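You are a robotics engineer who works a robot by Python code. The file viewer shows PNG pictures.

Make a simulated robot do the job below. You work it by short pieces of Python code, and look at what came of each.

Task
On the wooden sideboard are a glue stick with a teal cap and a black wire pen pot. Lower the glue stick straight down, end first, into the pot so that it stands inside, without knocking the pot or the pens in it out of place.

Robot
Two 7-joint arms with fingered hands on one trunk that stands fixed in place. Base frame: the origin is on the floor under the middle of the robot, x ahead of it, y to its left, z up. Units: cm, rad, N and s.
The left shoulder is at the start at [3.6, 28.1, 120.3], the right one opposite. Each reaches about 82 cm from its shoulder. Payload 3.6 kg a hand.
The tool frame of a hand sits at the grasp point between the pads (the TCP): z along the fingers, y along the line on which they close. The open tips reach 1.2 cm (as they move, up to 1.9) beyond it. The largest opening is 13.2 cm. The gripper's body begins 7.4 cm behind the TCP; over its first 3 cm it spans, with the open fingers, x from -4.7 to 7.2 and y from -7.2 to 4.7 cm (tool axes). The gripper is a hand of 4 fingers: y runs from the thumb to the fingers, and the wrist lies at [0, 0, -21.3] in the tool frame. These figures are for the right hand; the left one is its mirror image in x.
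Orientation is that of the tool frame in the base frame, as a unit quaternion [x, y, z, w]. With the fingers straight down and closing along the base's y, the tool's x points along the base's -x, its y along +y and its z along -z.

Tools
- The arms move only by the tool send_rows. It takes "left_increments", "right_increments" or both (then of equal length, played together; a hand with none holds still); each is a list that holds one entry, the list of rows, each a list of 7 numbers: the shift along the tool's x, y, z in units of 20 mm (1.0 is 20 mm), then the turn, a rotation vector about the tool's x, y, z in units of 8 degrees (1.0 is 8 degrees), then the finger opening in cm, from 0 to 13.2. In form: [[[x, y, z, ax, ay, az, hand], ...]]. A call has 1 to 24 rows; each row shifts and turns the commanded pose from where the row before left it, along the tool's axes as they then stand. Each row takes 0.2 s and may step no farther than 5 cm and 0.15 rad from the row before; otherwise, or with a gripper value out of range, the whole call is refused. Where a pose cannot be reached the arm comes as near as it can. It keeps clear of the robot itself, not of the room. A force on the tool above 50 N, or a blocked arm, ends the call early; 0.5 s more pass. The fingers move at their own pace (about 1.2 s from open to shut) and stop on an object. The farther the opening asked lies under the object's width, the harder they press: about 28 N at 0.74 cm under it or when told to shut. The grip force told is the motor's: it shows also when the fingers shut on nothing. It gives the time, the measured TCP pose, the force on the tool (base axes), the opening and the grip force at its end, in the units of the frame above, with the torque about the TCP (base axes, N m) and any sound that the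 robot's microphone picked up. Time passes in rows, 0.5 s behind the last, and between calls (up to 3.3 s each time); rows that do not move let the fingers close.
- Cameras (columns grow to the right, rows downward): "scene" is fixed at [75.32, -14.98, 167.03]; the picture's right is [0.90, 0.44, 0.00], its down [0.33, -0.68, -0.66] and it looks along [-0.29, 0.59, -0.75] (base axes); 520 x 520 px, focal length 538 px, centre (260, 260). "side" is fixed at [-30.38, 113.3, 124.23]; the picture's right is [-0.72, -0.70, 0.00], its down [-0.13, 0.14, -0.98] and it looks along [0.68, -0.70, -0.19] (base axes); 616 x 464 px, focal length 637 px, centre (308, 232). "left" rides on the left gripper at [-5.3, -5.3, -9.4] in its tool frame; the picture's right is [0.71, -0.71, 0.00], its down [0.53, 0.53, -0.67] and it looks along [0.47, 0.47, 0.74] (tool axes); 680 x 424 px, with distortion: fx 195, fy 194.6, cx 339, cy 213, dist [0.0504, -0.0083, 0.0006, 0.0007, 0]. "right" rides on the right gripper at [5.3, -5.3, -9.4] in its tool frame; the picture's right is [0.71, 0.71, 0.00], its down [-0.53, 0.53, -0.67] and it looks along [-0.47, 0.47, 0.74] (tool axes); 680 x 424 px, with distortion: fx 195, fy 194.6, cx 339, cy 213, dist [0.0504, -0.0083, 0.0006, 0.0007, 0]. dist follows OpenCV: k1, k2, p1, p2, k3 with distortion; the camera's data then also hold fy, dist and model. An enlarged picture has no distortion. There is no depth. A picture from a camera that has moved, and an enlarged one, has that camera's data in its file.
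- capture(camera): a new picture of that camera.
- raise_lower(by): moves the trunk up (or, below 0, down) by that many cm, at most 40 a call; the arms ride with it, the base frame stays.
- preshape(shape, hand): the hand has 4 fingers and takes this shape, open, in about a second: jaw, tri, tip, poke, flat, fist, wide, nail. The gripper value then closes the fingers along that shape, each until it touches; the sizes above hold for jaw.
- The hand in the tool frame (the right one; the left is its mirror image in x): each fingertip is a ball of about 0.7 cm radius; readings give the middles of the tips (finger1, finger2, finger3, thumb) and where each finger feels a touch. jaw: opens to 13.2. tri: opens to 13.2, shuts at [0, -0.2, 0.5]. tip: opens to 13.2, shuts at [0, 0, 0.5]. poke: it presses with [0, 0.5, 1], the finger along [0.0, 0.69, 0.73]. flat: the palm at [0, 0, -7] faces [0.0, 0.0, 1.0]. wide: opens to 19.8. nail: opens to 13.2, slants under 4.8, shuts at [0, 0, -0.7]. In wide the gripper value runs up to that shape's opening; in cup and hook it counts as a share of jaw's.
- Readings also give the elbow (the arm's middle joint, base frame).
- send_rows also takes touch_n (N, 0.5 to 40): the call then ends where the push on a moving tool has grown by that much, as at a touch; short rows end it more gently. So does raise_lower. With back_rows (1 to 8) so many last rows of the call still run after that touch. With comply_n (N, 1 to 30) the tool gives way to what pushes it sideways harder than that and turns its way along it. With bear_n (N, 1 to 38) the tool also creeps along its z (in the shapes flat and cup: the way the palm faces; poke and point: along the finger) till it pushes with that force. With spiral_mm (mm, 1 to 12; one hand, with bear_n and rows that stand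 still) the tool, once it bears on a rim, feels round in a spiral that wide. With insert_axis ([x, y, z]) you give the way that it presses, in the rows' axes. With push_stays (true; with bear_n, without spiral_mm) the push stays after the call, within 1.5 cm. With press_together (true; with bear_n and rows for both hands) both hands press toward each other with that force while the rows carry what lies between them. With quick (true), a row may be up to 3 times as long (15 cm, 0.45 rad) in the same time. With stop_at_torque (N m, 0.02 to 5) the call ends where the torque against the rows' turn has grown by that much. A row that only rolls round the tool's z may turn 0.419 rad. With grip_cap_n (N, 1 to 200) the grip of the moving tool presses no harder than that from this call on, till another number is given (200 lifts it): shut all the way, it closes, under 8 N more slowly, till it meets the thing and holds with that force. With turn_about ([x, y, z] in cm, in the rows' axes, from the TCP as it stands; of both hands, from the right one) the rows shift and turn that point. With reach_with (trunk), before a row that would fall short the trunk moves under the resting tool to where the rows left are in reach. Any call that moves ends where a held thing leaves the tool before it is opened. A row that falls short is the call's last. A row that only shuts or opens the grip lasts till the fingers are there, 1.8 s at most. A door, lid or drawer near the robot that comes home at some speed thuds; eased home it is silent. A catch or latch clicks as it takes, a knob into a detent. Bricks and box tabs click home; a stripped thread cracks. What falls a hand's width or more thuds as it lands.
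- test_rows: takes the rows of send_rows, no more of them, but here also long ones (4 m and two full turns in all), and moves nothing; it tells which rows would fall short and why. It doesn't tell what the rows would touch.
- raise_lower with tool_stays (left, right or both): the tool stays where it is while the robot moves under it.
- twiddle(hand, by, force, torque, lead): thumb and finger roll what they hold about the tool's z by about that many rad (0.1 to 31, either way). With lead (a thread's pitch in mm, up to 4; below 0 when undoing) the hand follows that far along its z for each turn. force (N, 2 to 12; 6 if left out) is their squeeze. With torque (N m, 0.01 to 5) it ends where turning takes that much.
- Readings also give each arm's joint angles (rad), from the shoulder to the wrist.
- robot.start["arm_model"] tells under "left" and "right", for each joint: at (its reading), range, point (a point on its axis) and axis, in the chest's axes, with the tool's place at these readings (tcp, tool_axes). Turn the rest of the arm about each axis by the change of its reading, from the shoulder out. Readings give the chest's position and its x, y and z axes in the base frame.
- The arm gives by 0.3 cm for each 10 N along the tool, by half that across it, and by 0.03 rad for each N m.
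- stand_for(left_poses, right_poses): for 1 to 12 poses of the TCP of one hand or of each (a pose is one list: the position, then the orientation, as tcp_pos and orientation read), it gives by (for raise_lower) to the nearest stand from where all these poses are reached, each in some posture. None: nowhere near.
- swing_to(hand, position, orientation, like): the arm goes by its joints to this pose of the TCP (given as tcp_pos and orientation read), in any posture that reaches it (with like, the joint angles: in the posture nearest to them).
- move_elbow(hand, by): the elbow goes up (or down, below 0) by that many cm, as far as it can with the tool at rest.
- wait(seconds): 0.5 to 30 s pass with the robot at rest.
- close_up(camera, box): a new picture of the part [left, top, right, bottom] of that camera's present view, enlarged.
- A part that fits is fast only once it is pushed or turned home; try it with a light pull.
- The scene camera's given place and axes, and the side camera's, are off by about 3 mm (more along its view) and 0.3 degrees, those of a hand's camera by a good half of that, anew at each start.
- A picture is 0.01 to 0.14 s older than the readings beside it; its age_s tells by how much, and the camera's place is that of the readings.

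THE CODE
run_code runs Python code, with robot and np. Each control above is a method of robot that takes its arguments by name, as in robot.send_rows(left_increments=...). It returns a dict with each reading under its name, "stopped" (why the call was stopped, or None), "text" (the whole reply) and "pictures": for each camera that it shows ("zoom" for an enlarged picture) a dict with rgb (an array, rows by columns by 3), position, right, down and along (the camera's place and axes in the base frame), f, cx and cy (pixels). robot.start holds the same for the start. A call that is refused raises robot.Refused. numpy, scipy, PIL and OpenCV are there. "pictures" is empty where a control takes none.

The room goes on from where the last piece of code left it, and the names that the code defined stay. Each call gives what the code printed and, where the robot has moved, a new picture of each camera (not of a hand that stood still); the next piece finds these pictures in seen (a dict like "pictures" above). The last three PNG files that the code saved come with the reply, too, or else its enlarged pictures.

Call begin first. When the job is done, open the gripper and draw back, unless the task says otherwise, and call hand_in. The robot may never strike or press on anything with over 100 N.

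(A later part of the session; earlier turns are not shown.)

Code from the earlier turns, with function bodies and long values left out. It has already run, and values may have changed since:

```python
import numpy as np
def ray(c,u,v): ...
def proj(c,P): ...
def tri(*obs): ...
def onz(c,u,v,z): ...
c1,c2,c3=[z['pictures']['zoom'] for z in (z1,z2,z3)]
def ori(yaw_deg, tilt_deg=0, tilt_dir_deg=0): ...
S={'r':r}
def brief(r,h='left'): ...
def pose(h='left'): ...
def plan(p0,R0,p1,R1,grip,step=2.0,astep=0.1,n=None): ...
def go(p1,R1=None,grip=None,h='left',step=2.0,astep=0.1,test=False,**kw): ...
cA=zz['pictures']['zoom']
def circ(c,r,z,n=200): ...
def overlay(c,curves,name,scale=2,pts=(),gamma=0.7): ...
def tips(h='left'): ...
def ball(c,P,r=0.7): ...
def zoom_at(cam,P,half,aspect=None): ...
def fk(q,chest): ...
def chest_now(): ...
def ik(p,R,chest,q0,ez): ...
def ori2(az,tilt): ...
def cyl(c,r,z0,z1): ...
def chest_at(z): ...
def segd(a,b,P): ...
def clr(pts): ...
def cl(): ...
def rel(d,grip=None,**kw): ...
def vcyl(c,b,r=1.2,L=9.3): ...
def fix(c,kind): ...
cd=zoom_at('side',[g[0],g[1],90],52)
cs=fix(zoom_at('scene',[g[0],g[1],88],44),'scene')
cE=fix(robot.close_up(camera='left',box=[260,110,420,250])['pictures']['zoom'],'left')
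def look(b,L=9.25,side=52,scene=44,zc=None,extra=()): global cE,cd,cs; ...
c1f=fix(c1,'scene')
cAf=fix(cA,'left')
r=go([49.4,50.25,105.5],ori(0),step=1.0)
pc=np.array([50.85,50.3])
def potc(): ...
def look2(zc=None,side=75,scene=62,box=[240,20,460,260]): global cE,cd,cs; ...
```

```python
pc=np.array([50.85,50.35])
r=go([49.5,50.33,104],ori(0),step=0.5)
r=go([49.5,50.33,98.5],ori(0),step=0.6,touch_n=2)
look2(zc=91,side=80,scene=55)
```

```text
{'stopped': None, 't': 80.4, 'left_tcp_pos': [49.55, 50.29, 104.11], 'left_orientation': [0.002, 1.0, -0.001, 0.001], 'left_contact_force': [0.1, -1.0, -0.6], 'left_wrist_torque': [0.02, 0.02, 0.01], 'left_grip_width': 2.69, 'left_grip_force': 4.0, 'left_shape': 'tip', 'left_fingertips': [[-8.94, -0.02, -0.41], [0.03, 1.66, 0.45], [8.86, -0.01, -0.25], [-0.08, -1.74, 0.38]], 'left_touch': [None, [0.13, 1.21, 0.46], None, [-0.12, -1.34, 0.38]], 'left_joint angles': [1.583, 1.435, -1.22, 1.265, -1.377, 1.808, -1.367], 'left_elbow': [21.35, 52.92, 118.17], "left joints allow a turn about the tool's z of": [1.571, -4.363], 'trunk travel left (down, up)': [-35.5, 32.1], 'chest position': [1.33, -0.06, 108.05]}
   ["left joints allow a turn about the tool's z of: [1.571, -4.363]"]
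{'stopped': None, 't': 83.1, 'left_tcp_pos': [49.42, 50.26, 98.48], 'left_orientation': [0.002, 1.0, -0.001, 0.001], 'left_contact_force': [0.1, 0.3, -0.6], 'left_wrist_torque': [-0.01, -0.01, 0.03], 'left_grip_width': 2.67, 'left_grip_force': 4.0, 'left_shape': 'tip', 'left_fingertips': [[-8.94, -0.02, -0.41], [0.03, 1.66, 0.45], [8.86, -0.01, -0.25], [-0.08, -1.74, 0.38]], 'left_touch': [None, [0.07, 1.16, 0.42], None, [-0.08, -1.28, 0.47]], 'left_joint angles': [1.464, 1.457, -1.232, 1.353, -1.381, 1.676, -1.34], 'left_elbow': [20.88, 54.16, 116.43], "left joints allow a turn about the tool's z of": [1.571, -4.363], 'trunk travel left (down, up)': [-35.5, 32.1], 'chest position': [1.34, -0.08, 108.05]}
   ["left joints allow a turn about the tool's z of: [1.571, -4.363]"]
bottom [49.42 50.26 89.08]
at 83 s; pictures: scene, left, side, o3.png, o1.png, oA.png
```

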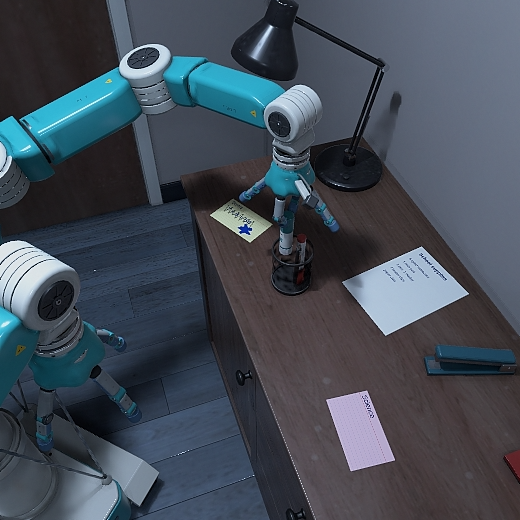

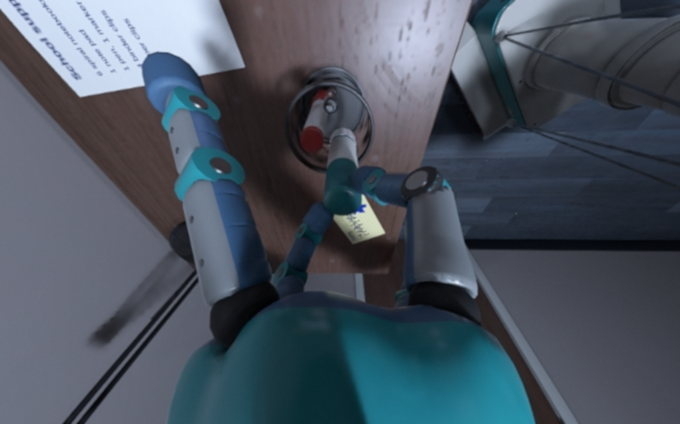

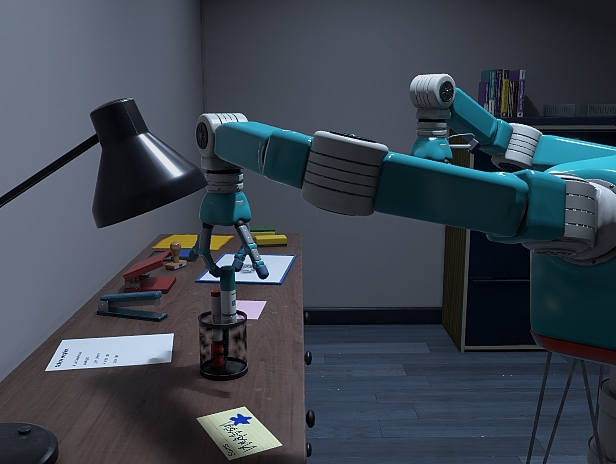

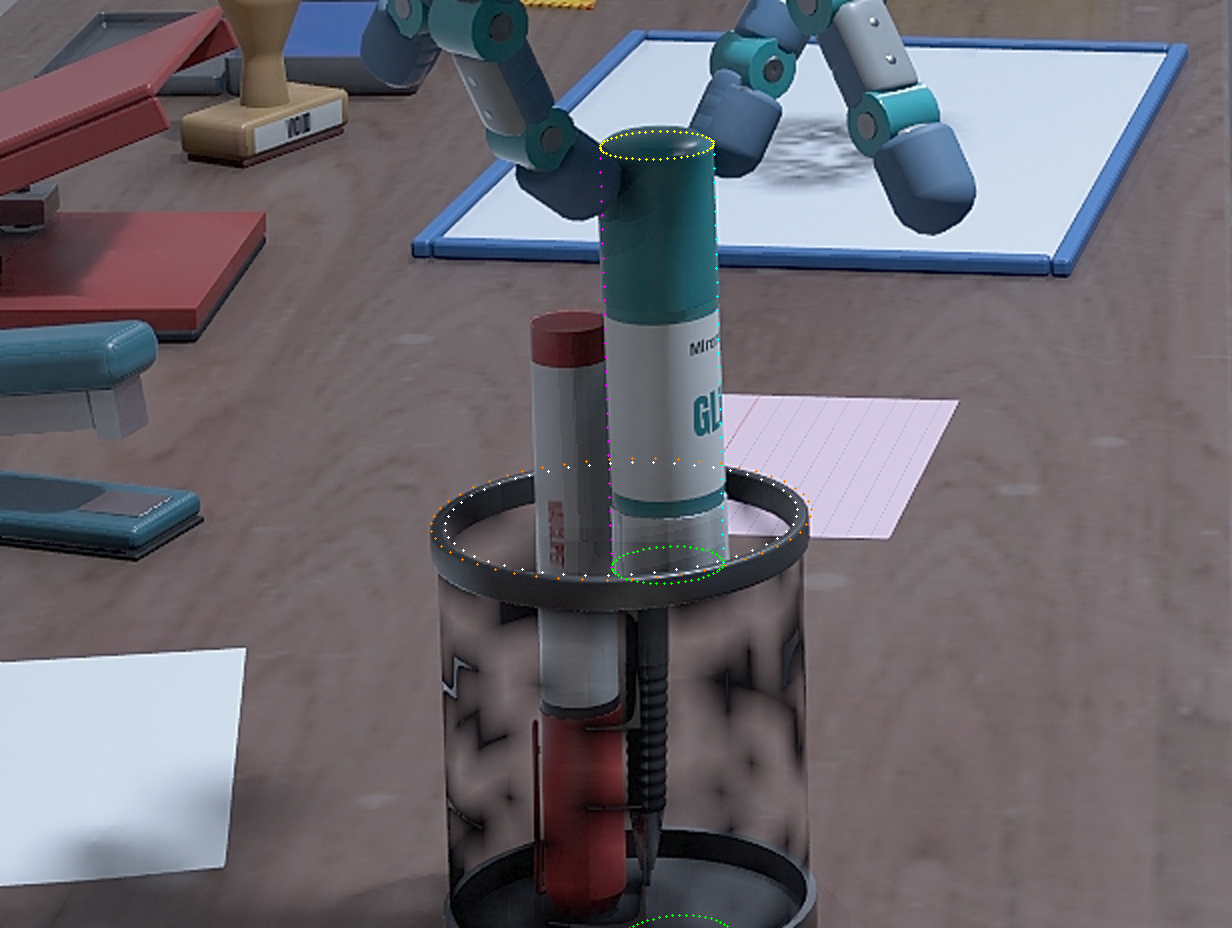

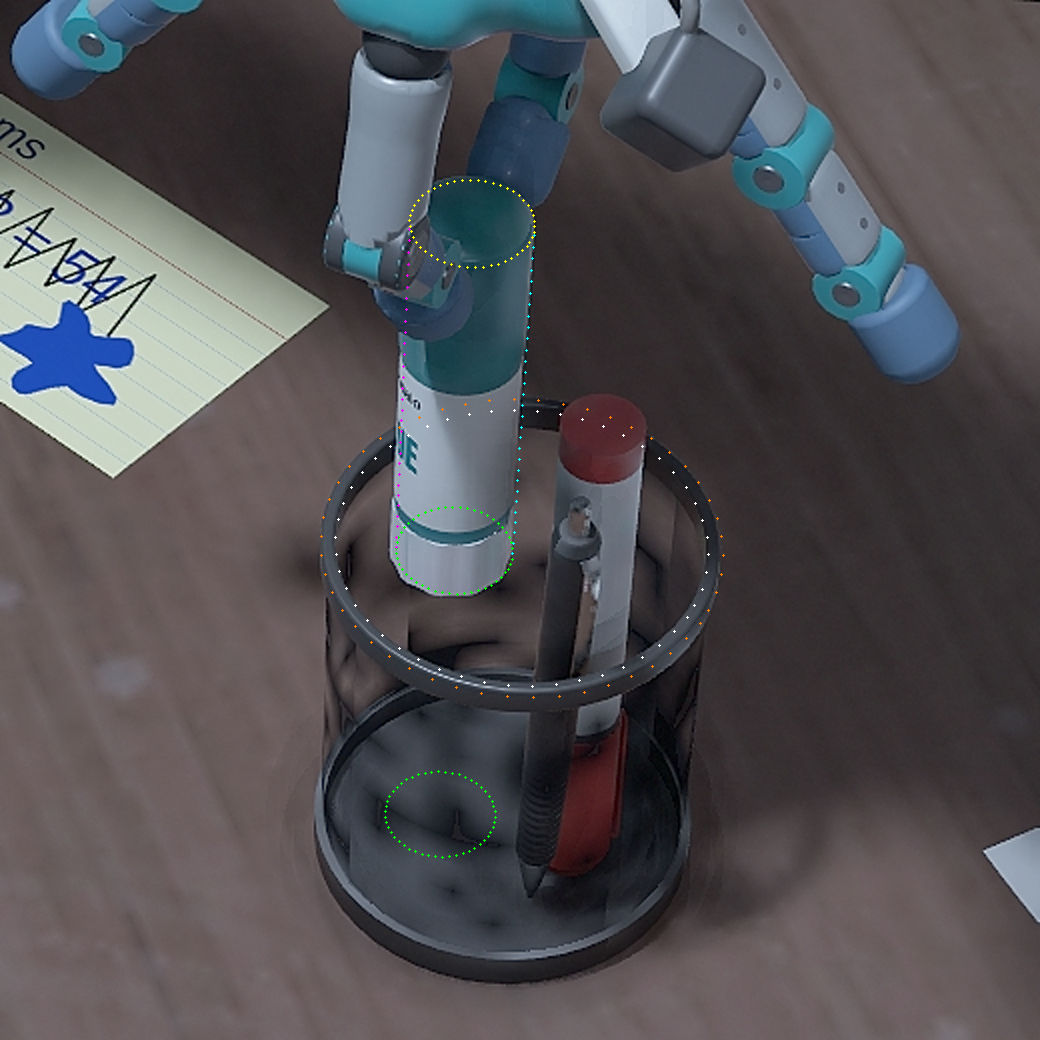

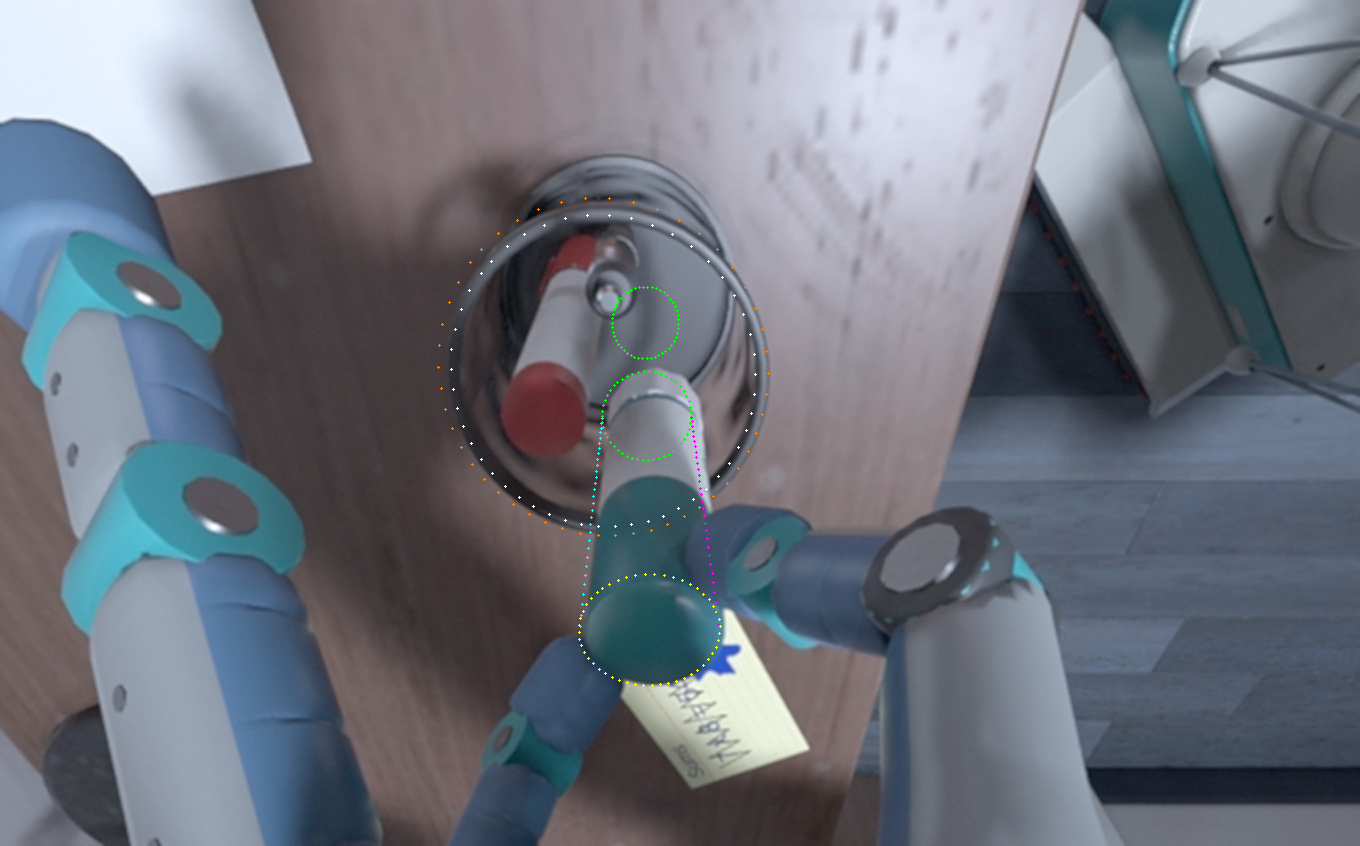

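```python
r=rel([0.08,0,-7.1],step=0.5,touch_n=2)
look2(zc=88,side=80,scene=55,box=[250,100,440,280])
```

```text
{'stopped': None, 't': 86.8, 'left_tcp_pos': [49.31, 50.33, 91.43], 'left_orientation': [0.002, 1.0, -0.001, 0.001], 'left_contact_force': [0.0, 0.6, -1.9], 'left_wrist_torque': [0.02, 0.03, 0.01], 'left_grip_width': 2.55, 'left_grip_force': 4.2, 'left_shape': 'tip', 'left_fingertips': [[-8.94, -0.02, -0.41], [-0.04, 1.57, 0.4], [8.86, -0.01, -0.25], [-0.08, -1.74, 0.38]], 'left_touch': [None, [0.1, 1.04, 0.41], None, [-0.07, -1.25, 0.44]], 'left_joint angles': [1.391, 1.459, -1.33, 1.408, -1.375, 1.501, -1.326], 'left_elbow': [21.02, 54.48, 114.46], "left joints allow a turn about the tool's z of": [1.571, -4.363], 'trunk travel left (down, up)': [-35.5, 32.1], 'chest position': [1.36, -0.01, 107.83]}
   ["left joints allow a turn about the tool's z of: [1.571, -4.363]"]
bottom [49.31 50.33 82.03]
at 87 s; pictures: scene, left, side, o3.png, o1.png, oA.png
```

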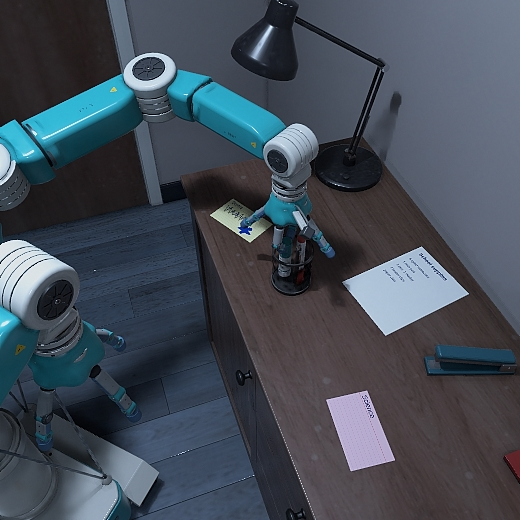

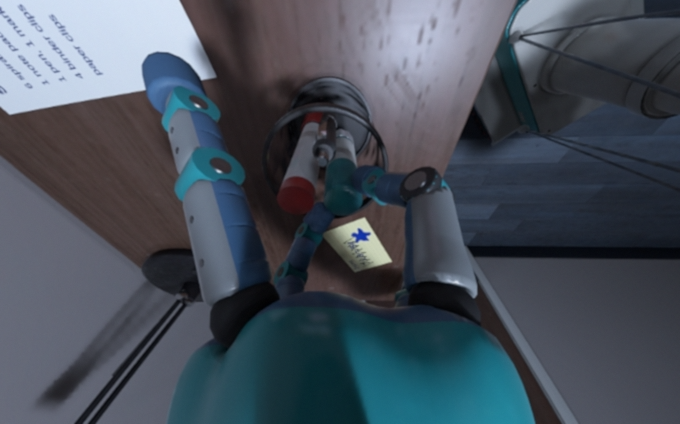

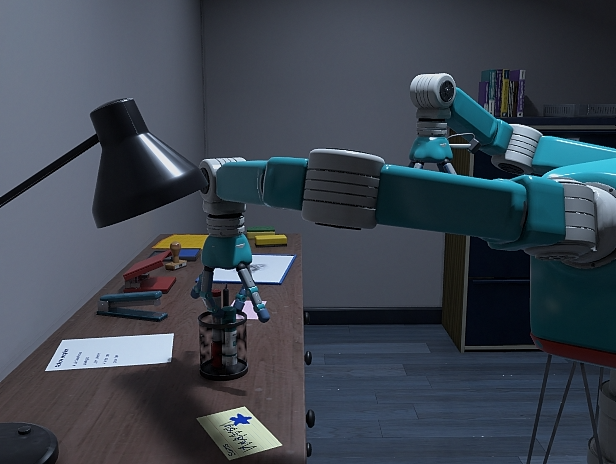

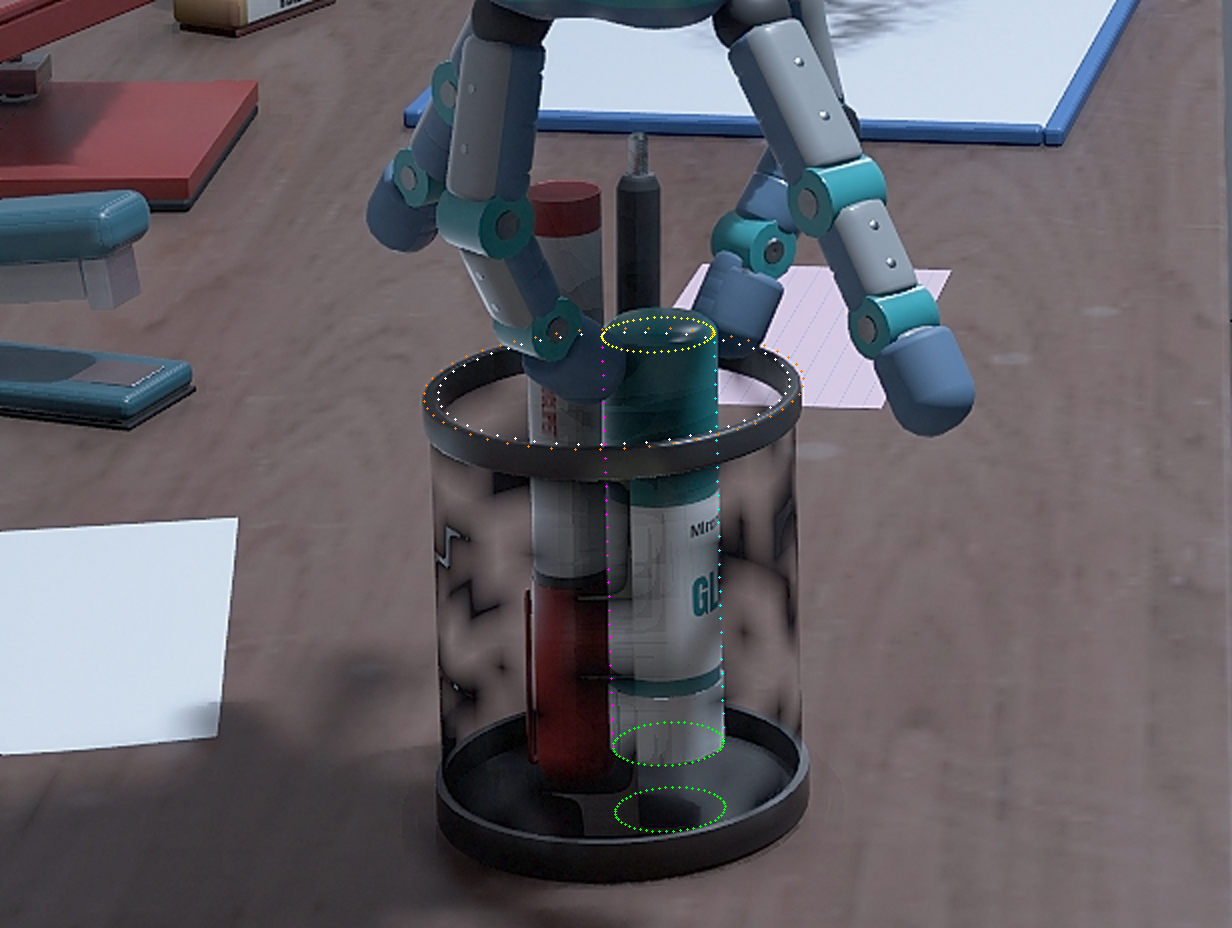

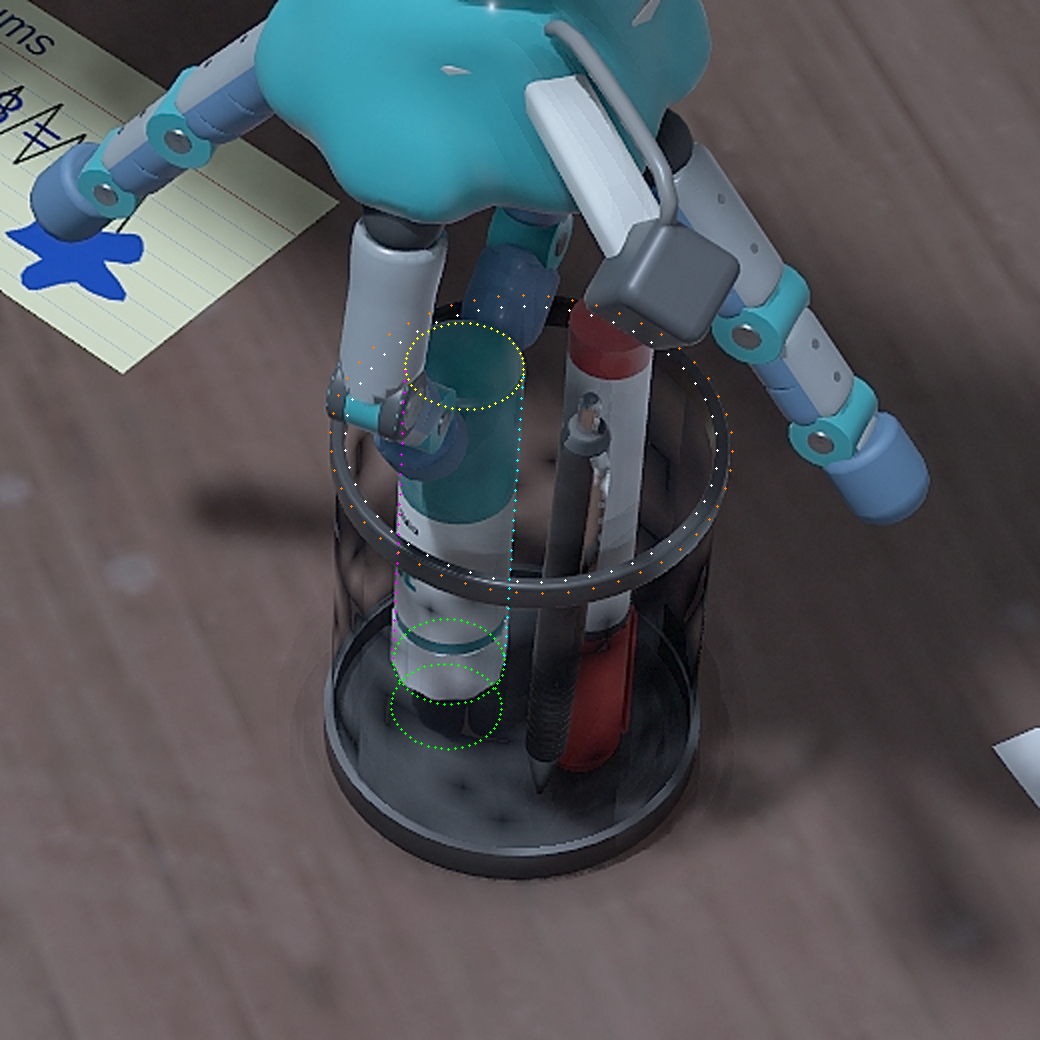

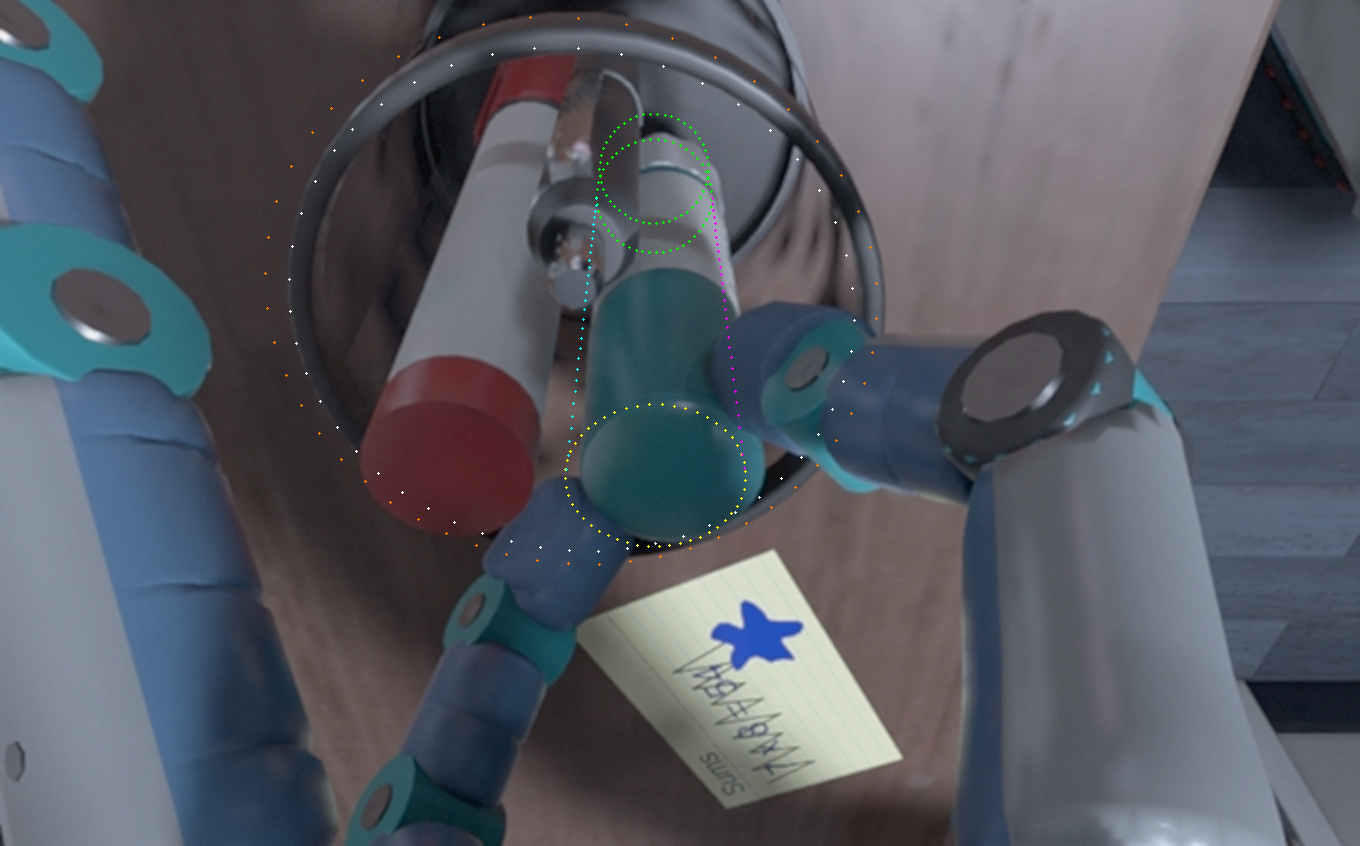

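```python
r=rel([0.22,-0.1,-0.2],step=0.12)
r=rel([0,0,-0.8],step=0.15,touch_n=1.5)
look2(zc=87,side=70,scene=50,box=[250,100,440,280])
```

```text
{'stopped': None, 't': 87.5, 'left_tcp_pos': [49.52, 50.2, 91.18], 'left_orientation': [0.002, 1.0, -0.001, 0.001], 'left_contact_force': [-0.5, 0.6, -0.9], 'left_wrist_torque': [-0.02, -0.03, -0.02], 'left_grip_width': 2.55, 'left_grip_force': 4.6, 'left_shape': 'tip', 'left_fingertips': [[-8.94, -0.02, -0.41], [-0.04, 1.57, 0.4], [8.86, -0.01, -0.25], [-0.08, -1.74, 0.38]], 'left_touch': [None, [0.16, 1.03, 0.43], None, [-0.08, -1.27, 0.42]], 'left_joint angles': [1.388, 1.452, -1.33, 1.401, -1.379, 1.497, -1.326], 'left_elbow': [20.8, 54.2, 114.02], "left joints allow a turn about the tool's z of": [1.571, -4.363], 'trunk travel left (down, up)': [-35.5, 32.1], 'chest position': [1.37, -0.01, 107.83]}
   ["left joints allow a turn about the tool's z of: [1.571, -4.363]"]
{'stopped': None, 't': 89.2, 'left_tcp_pos': [49.58, 50.12, 90.36], 'left_orientation': [0.002, 1.0, -0.001, 0.001], 'left_contact_force': [0.5, -0.1, -0.6], 'left_wrist_torque': [-0.04, 0.0, 0.03], 'left_grip_width': 2.55, 'left_grip_force': 3.5, 'left_shape': 'tip', 'left_fingertips': [[-8.94, -0.02, -0.41], [-0.04, 1.57, 0.4], [8.86, -0.01, -0.25], [-0.08, -1.74, 0.38]], 'left_touch': [None, [0.13, 1.17, 0.44], None, [-0.14, -1.3, 0.4]], 'left_joint angles': [1.374, 1.445, -1.333, 1.403, -1.382, 1.478, -1.326], 'left_elbow': [21.07, 54.61, 113.74], "left joints allow a turn about the tool's z of": [1.571, -4.363], 'trunk travel left (down, up)': [-35.5, 32.1], 'chest position': [1.37, -0.01, 107.82]}
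   ["left joints allow a turn about the tool's z of: [1.571, -4.363]"]
bottom [49.58 50.12 80.96]
at 89 s; pictures: scene, left, side, o3.png, o1.png, oA.png
```

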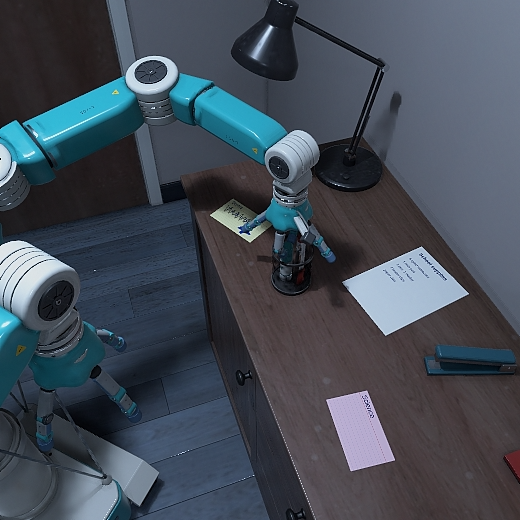

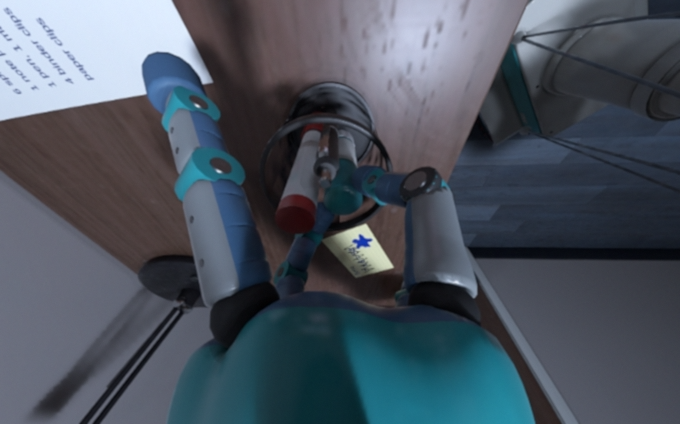

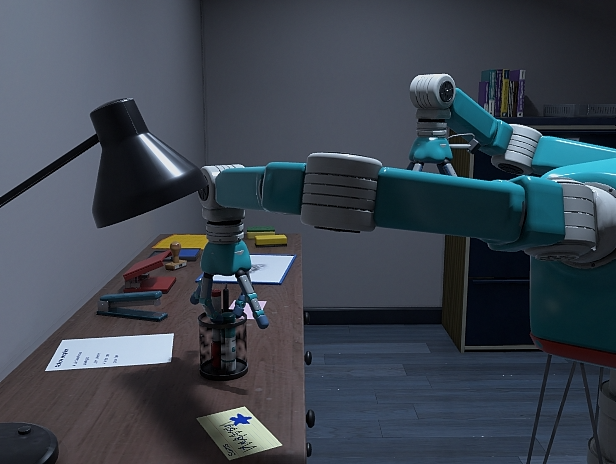

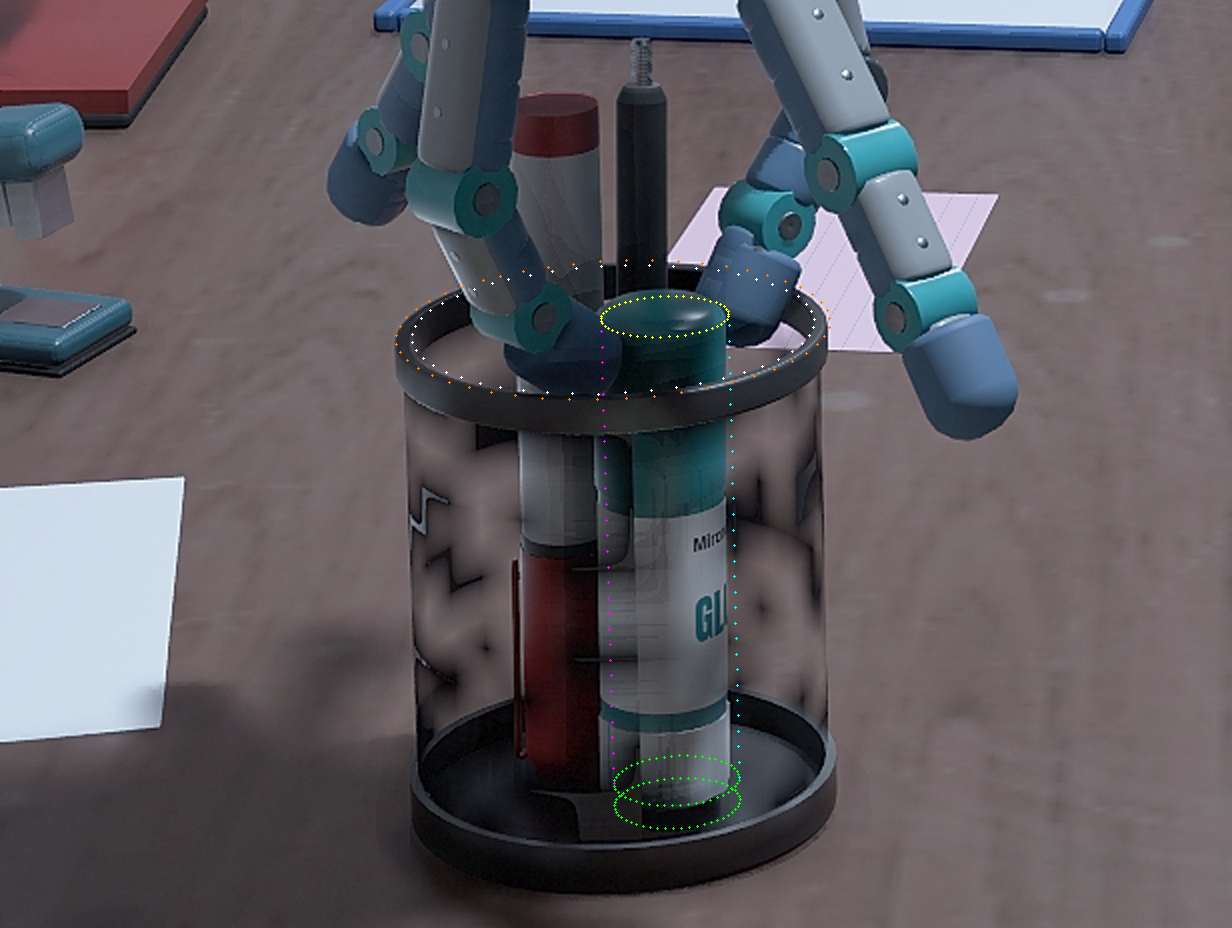

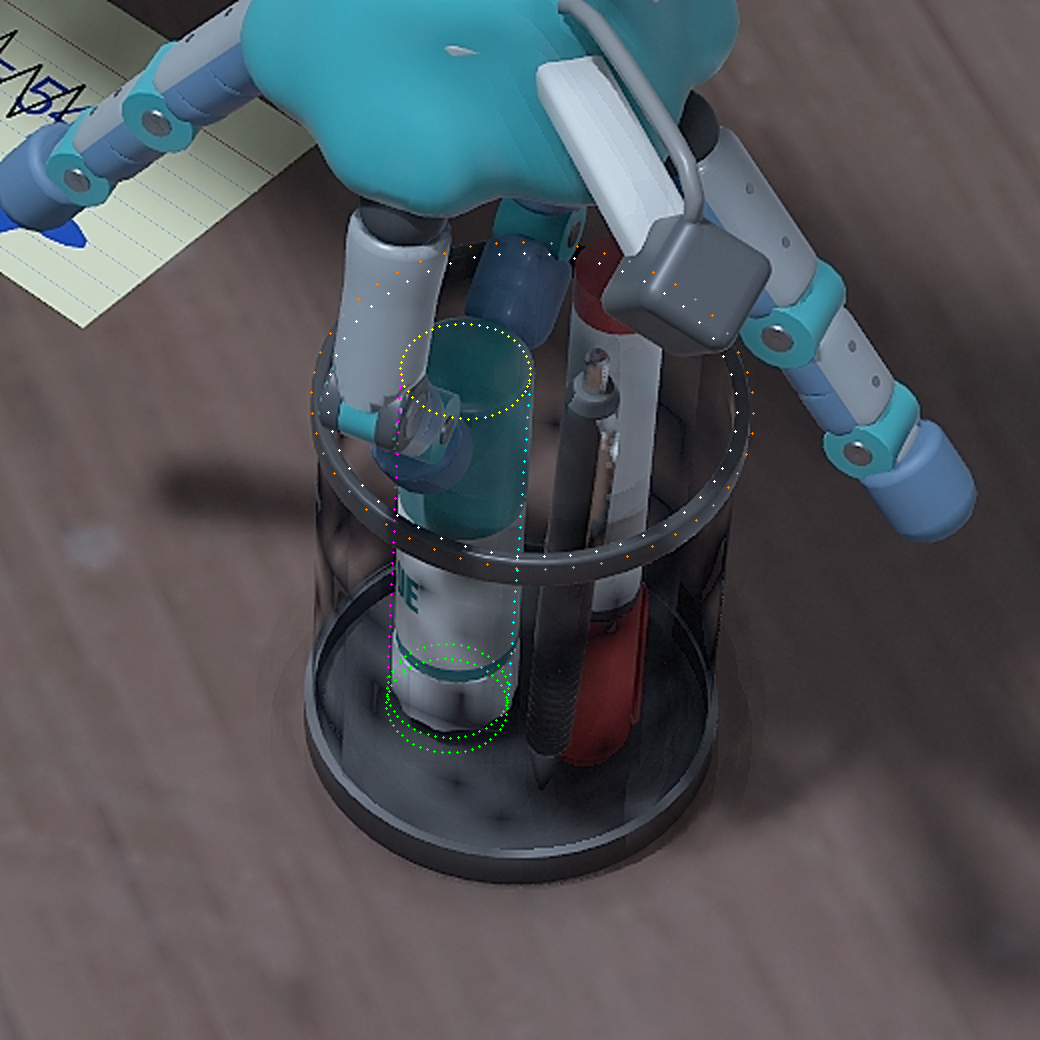

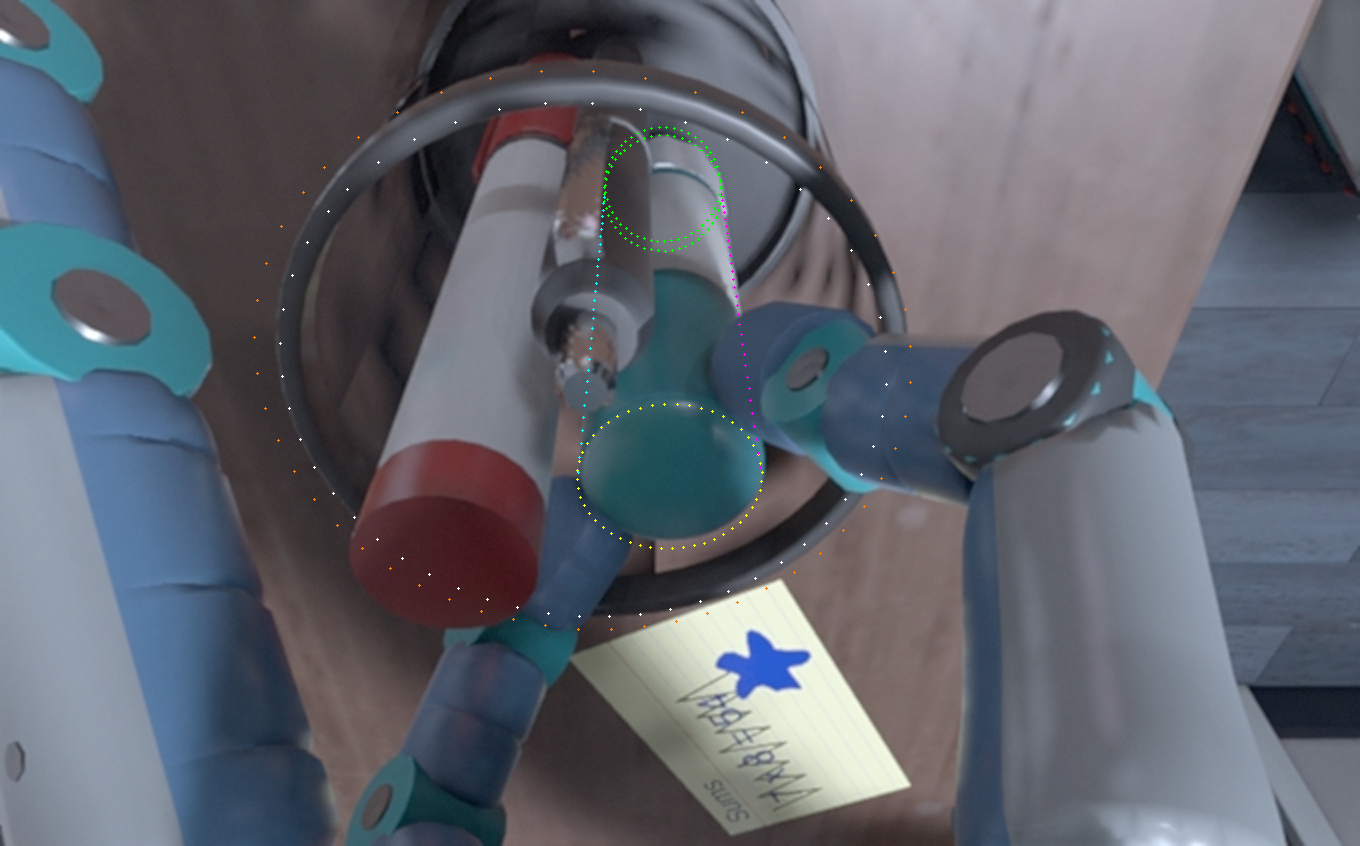

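```python
r=rel([0,0,-0.72],step=0.04,touch_n=1.2)
r=robot.wait(seconds=1.5);brief(r)
look2(zc=87,side=70,scene=50,box=[250,100,440,280])
```

```text
{'stopped': "stopped in row 14 (left hand): the force on the tool changed by as much as was asked; the commanded pose now lies on the row's line, as far along as the tool got", 't': 92.4, 'left_tcp_pos': [49.69, 50.11, 89.8], 'left_orientation': [0.002, 1.0, -0.001, 0.001], 'left_contact_force': [-0.3, 0.4, 1.0], 'left_wrist_torque': [-0.01, 0.01, 0.0], 'left_grip_width': 2.56, 'left_grip_force': 3.7, 'left_shape': 'tip', 'left_fingertips': [[-8.94, -0.02, -0.41], [-0.04, 1.57, 0.4], [8.86, -0.01, -0.25], [-0.08, -1.74, 0.38]], 'left_touch': [None, [0.12, 1.11, 0.36], None, [-0.15, -1.27, 0.36]], 'left_joint angles': [1.367, 1.443, -1.333, 1.405, -1.386, 1.47, -1.325], 'left_elbow': [21.32, 54.36, 113.82], "left joints allow a turn about the tool's z of": [1.571, -4.363], 'trunk travel left (down, up)': [-35.3, 32.2], 'chest position': [1.36, -0.02, 107.83]}
   ["left joints allow a turn about the tool's z of: [1.571, -4.363]", "stopped in row 14 (left hand): the force on the tool changed by as much as was asked; the commanded pose now lies on the row's line, as far along as the tool got"]
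{'stopped': None, 't': 93.9, 'left_tcp_pos': [49.69, 50.11, 89.8], 'left_orientation': [0.002, 1.0, -0.001, 0.001], 'left_contact_force': [0.1, 0.1, 2.0], 'left_mean force': [-0.01, 0.07, 1.73], 'left_wrist_torque': [-0.01, 0.01, 0.0], 'left_grip_width': 2.56, 'left_grip_force': 4.1, 'left_shape': 'tip', 'left_fingertips': [[-8.94, -0.02, -0.41], [-0.04, 1.57, 0.4], [8.86, -0.01, -0.25], [-0.08, -1.74, 0.38]], 'left_touch': [None, [0.07, 1.07, 0.42], None, [-0.08, -1.32, 0.38]], 'left_joint angles': [1.367, 1.443, -1.333, 1.405, -1.386, 1.47, -1.325], 'left_elbow': [21.32, 54.36, 113.82], 'trunk travel left (down, up)': [-35.3, 32.2], 'chest position': [1.36, -0.02, 107.83]}
bottom [49.69 50.11 80.4 ]
at 94 s; pictures: scene, left, side, o3.png, o1.png, oA.png
```

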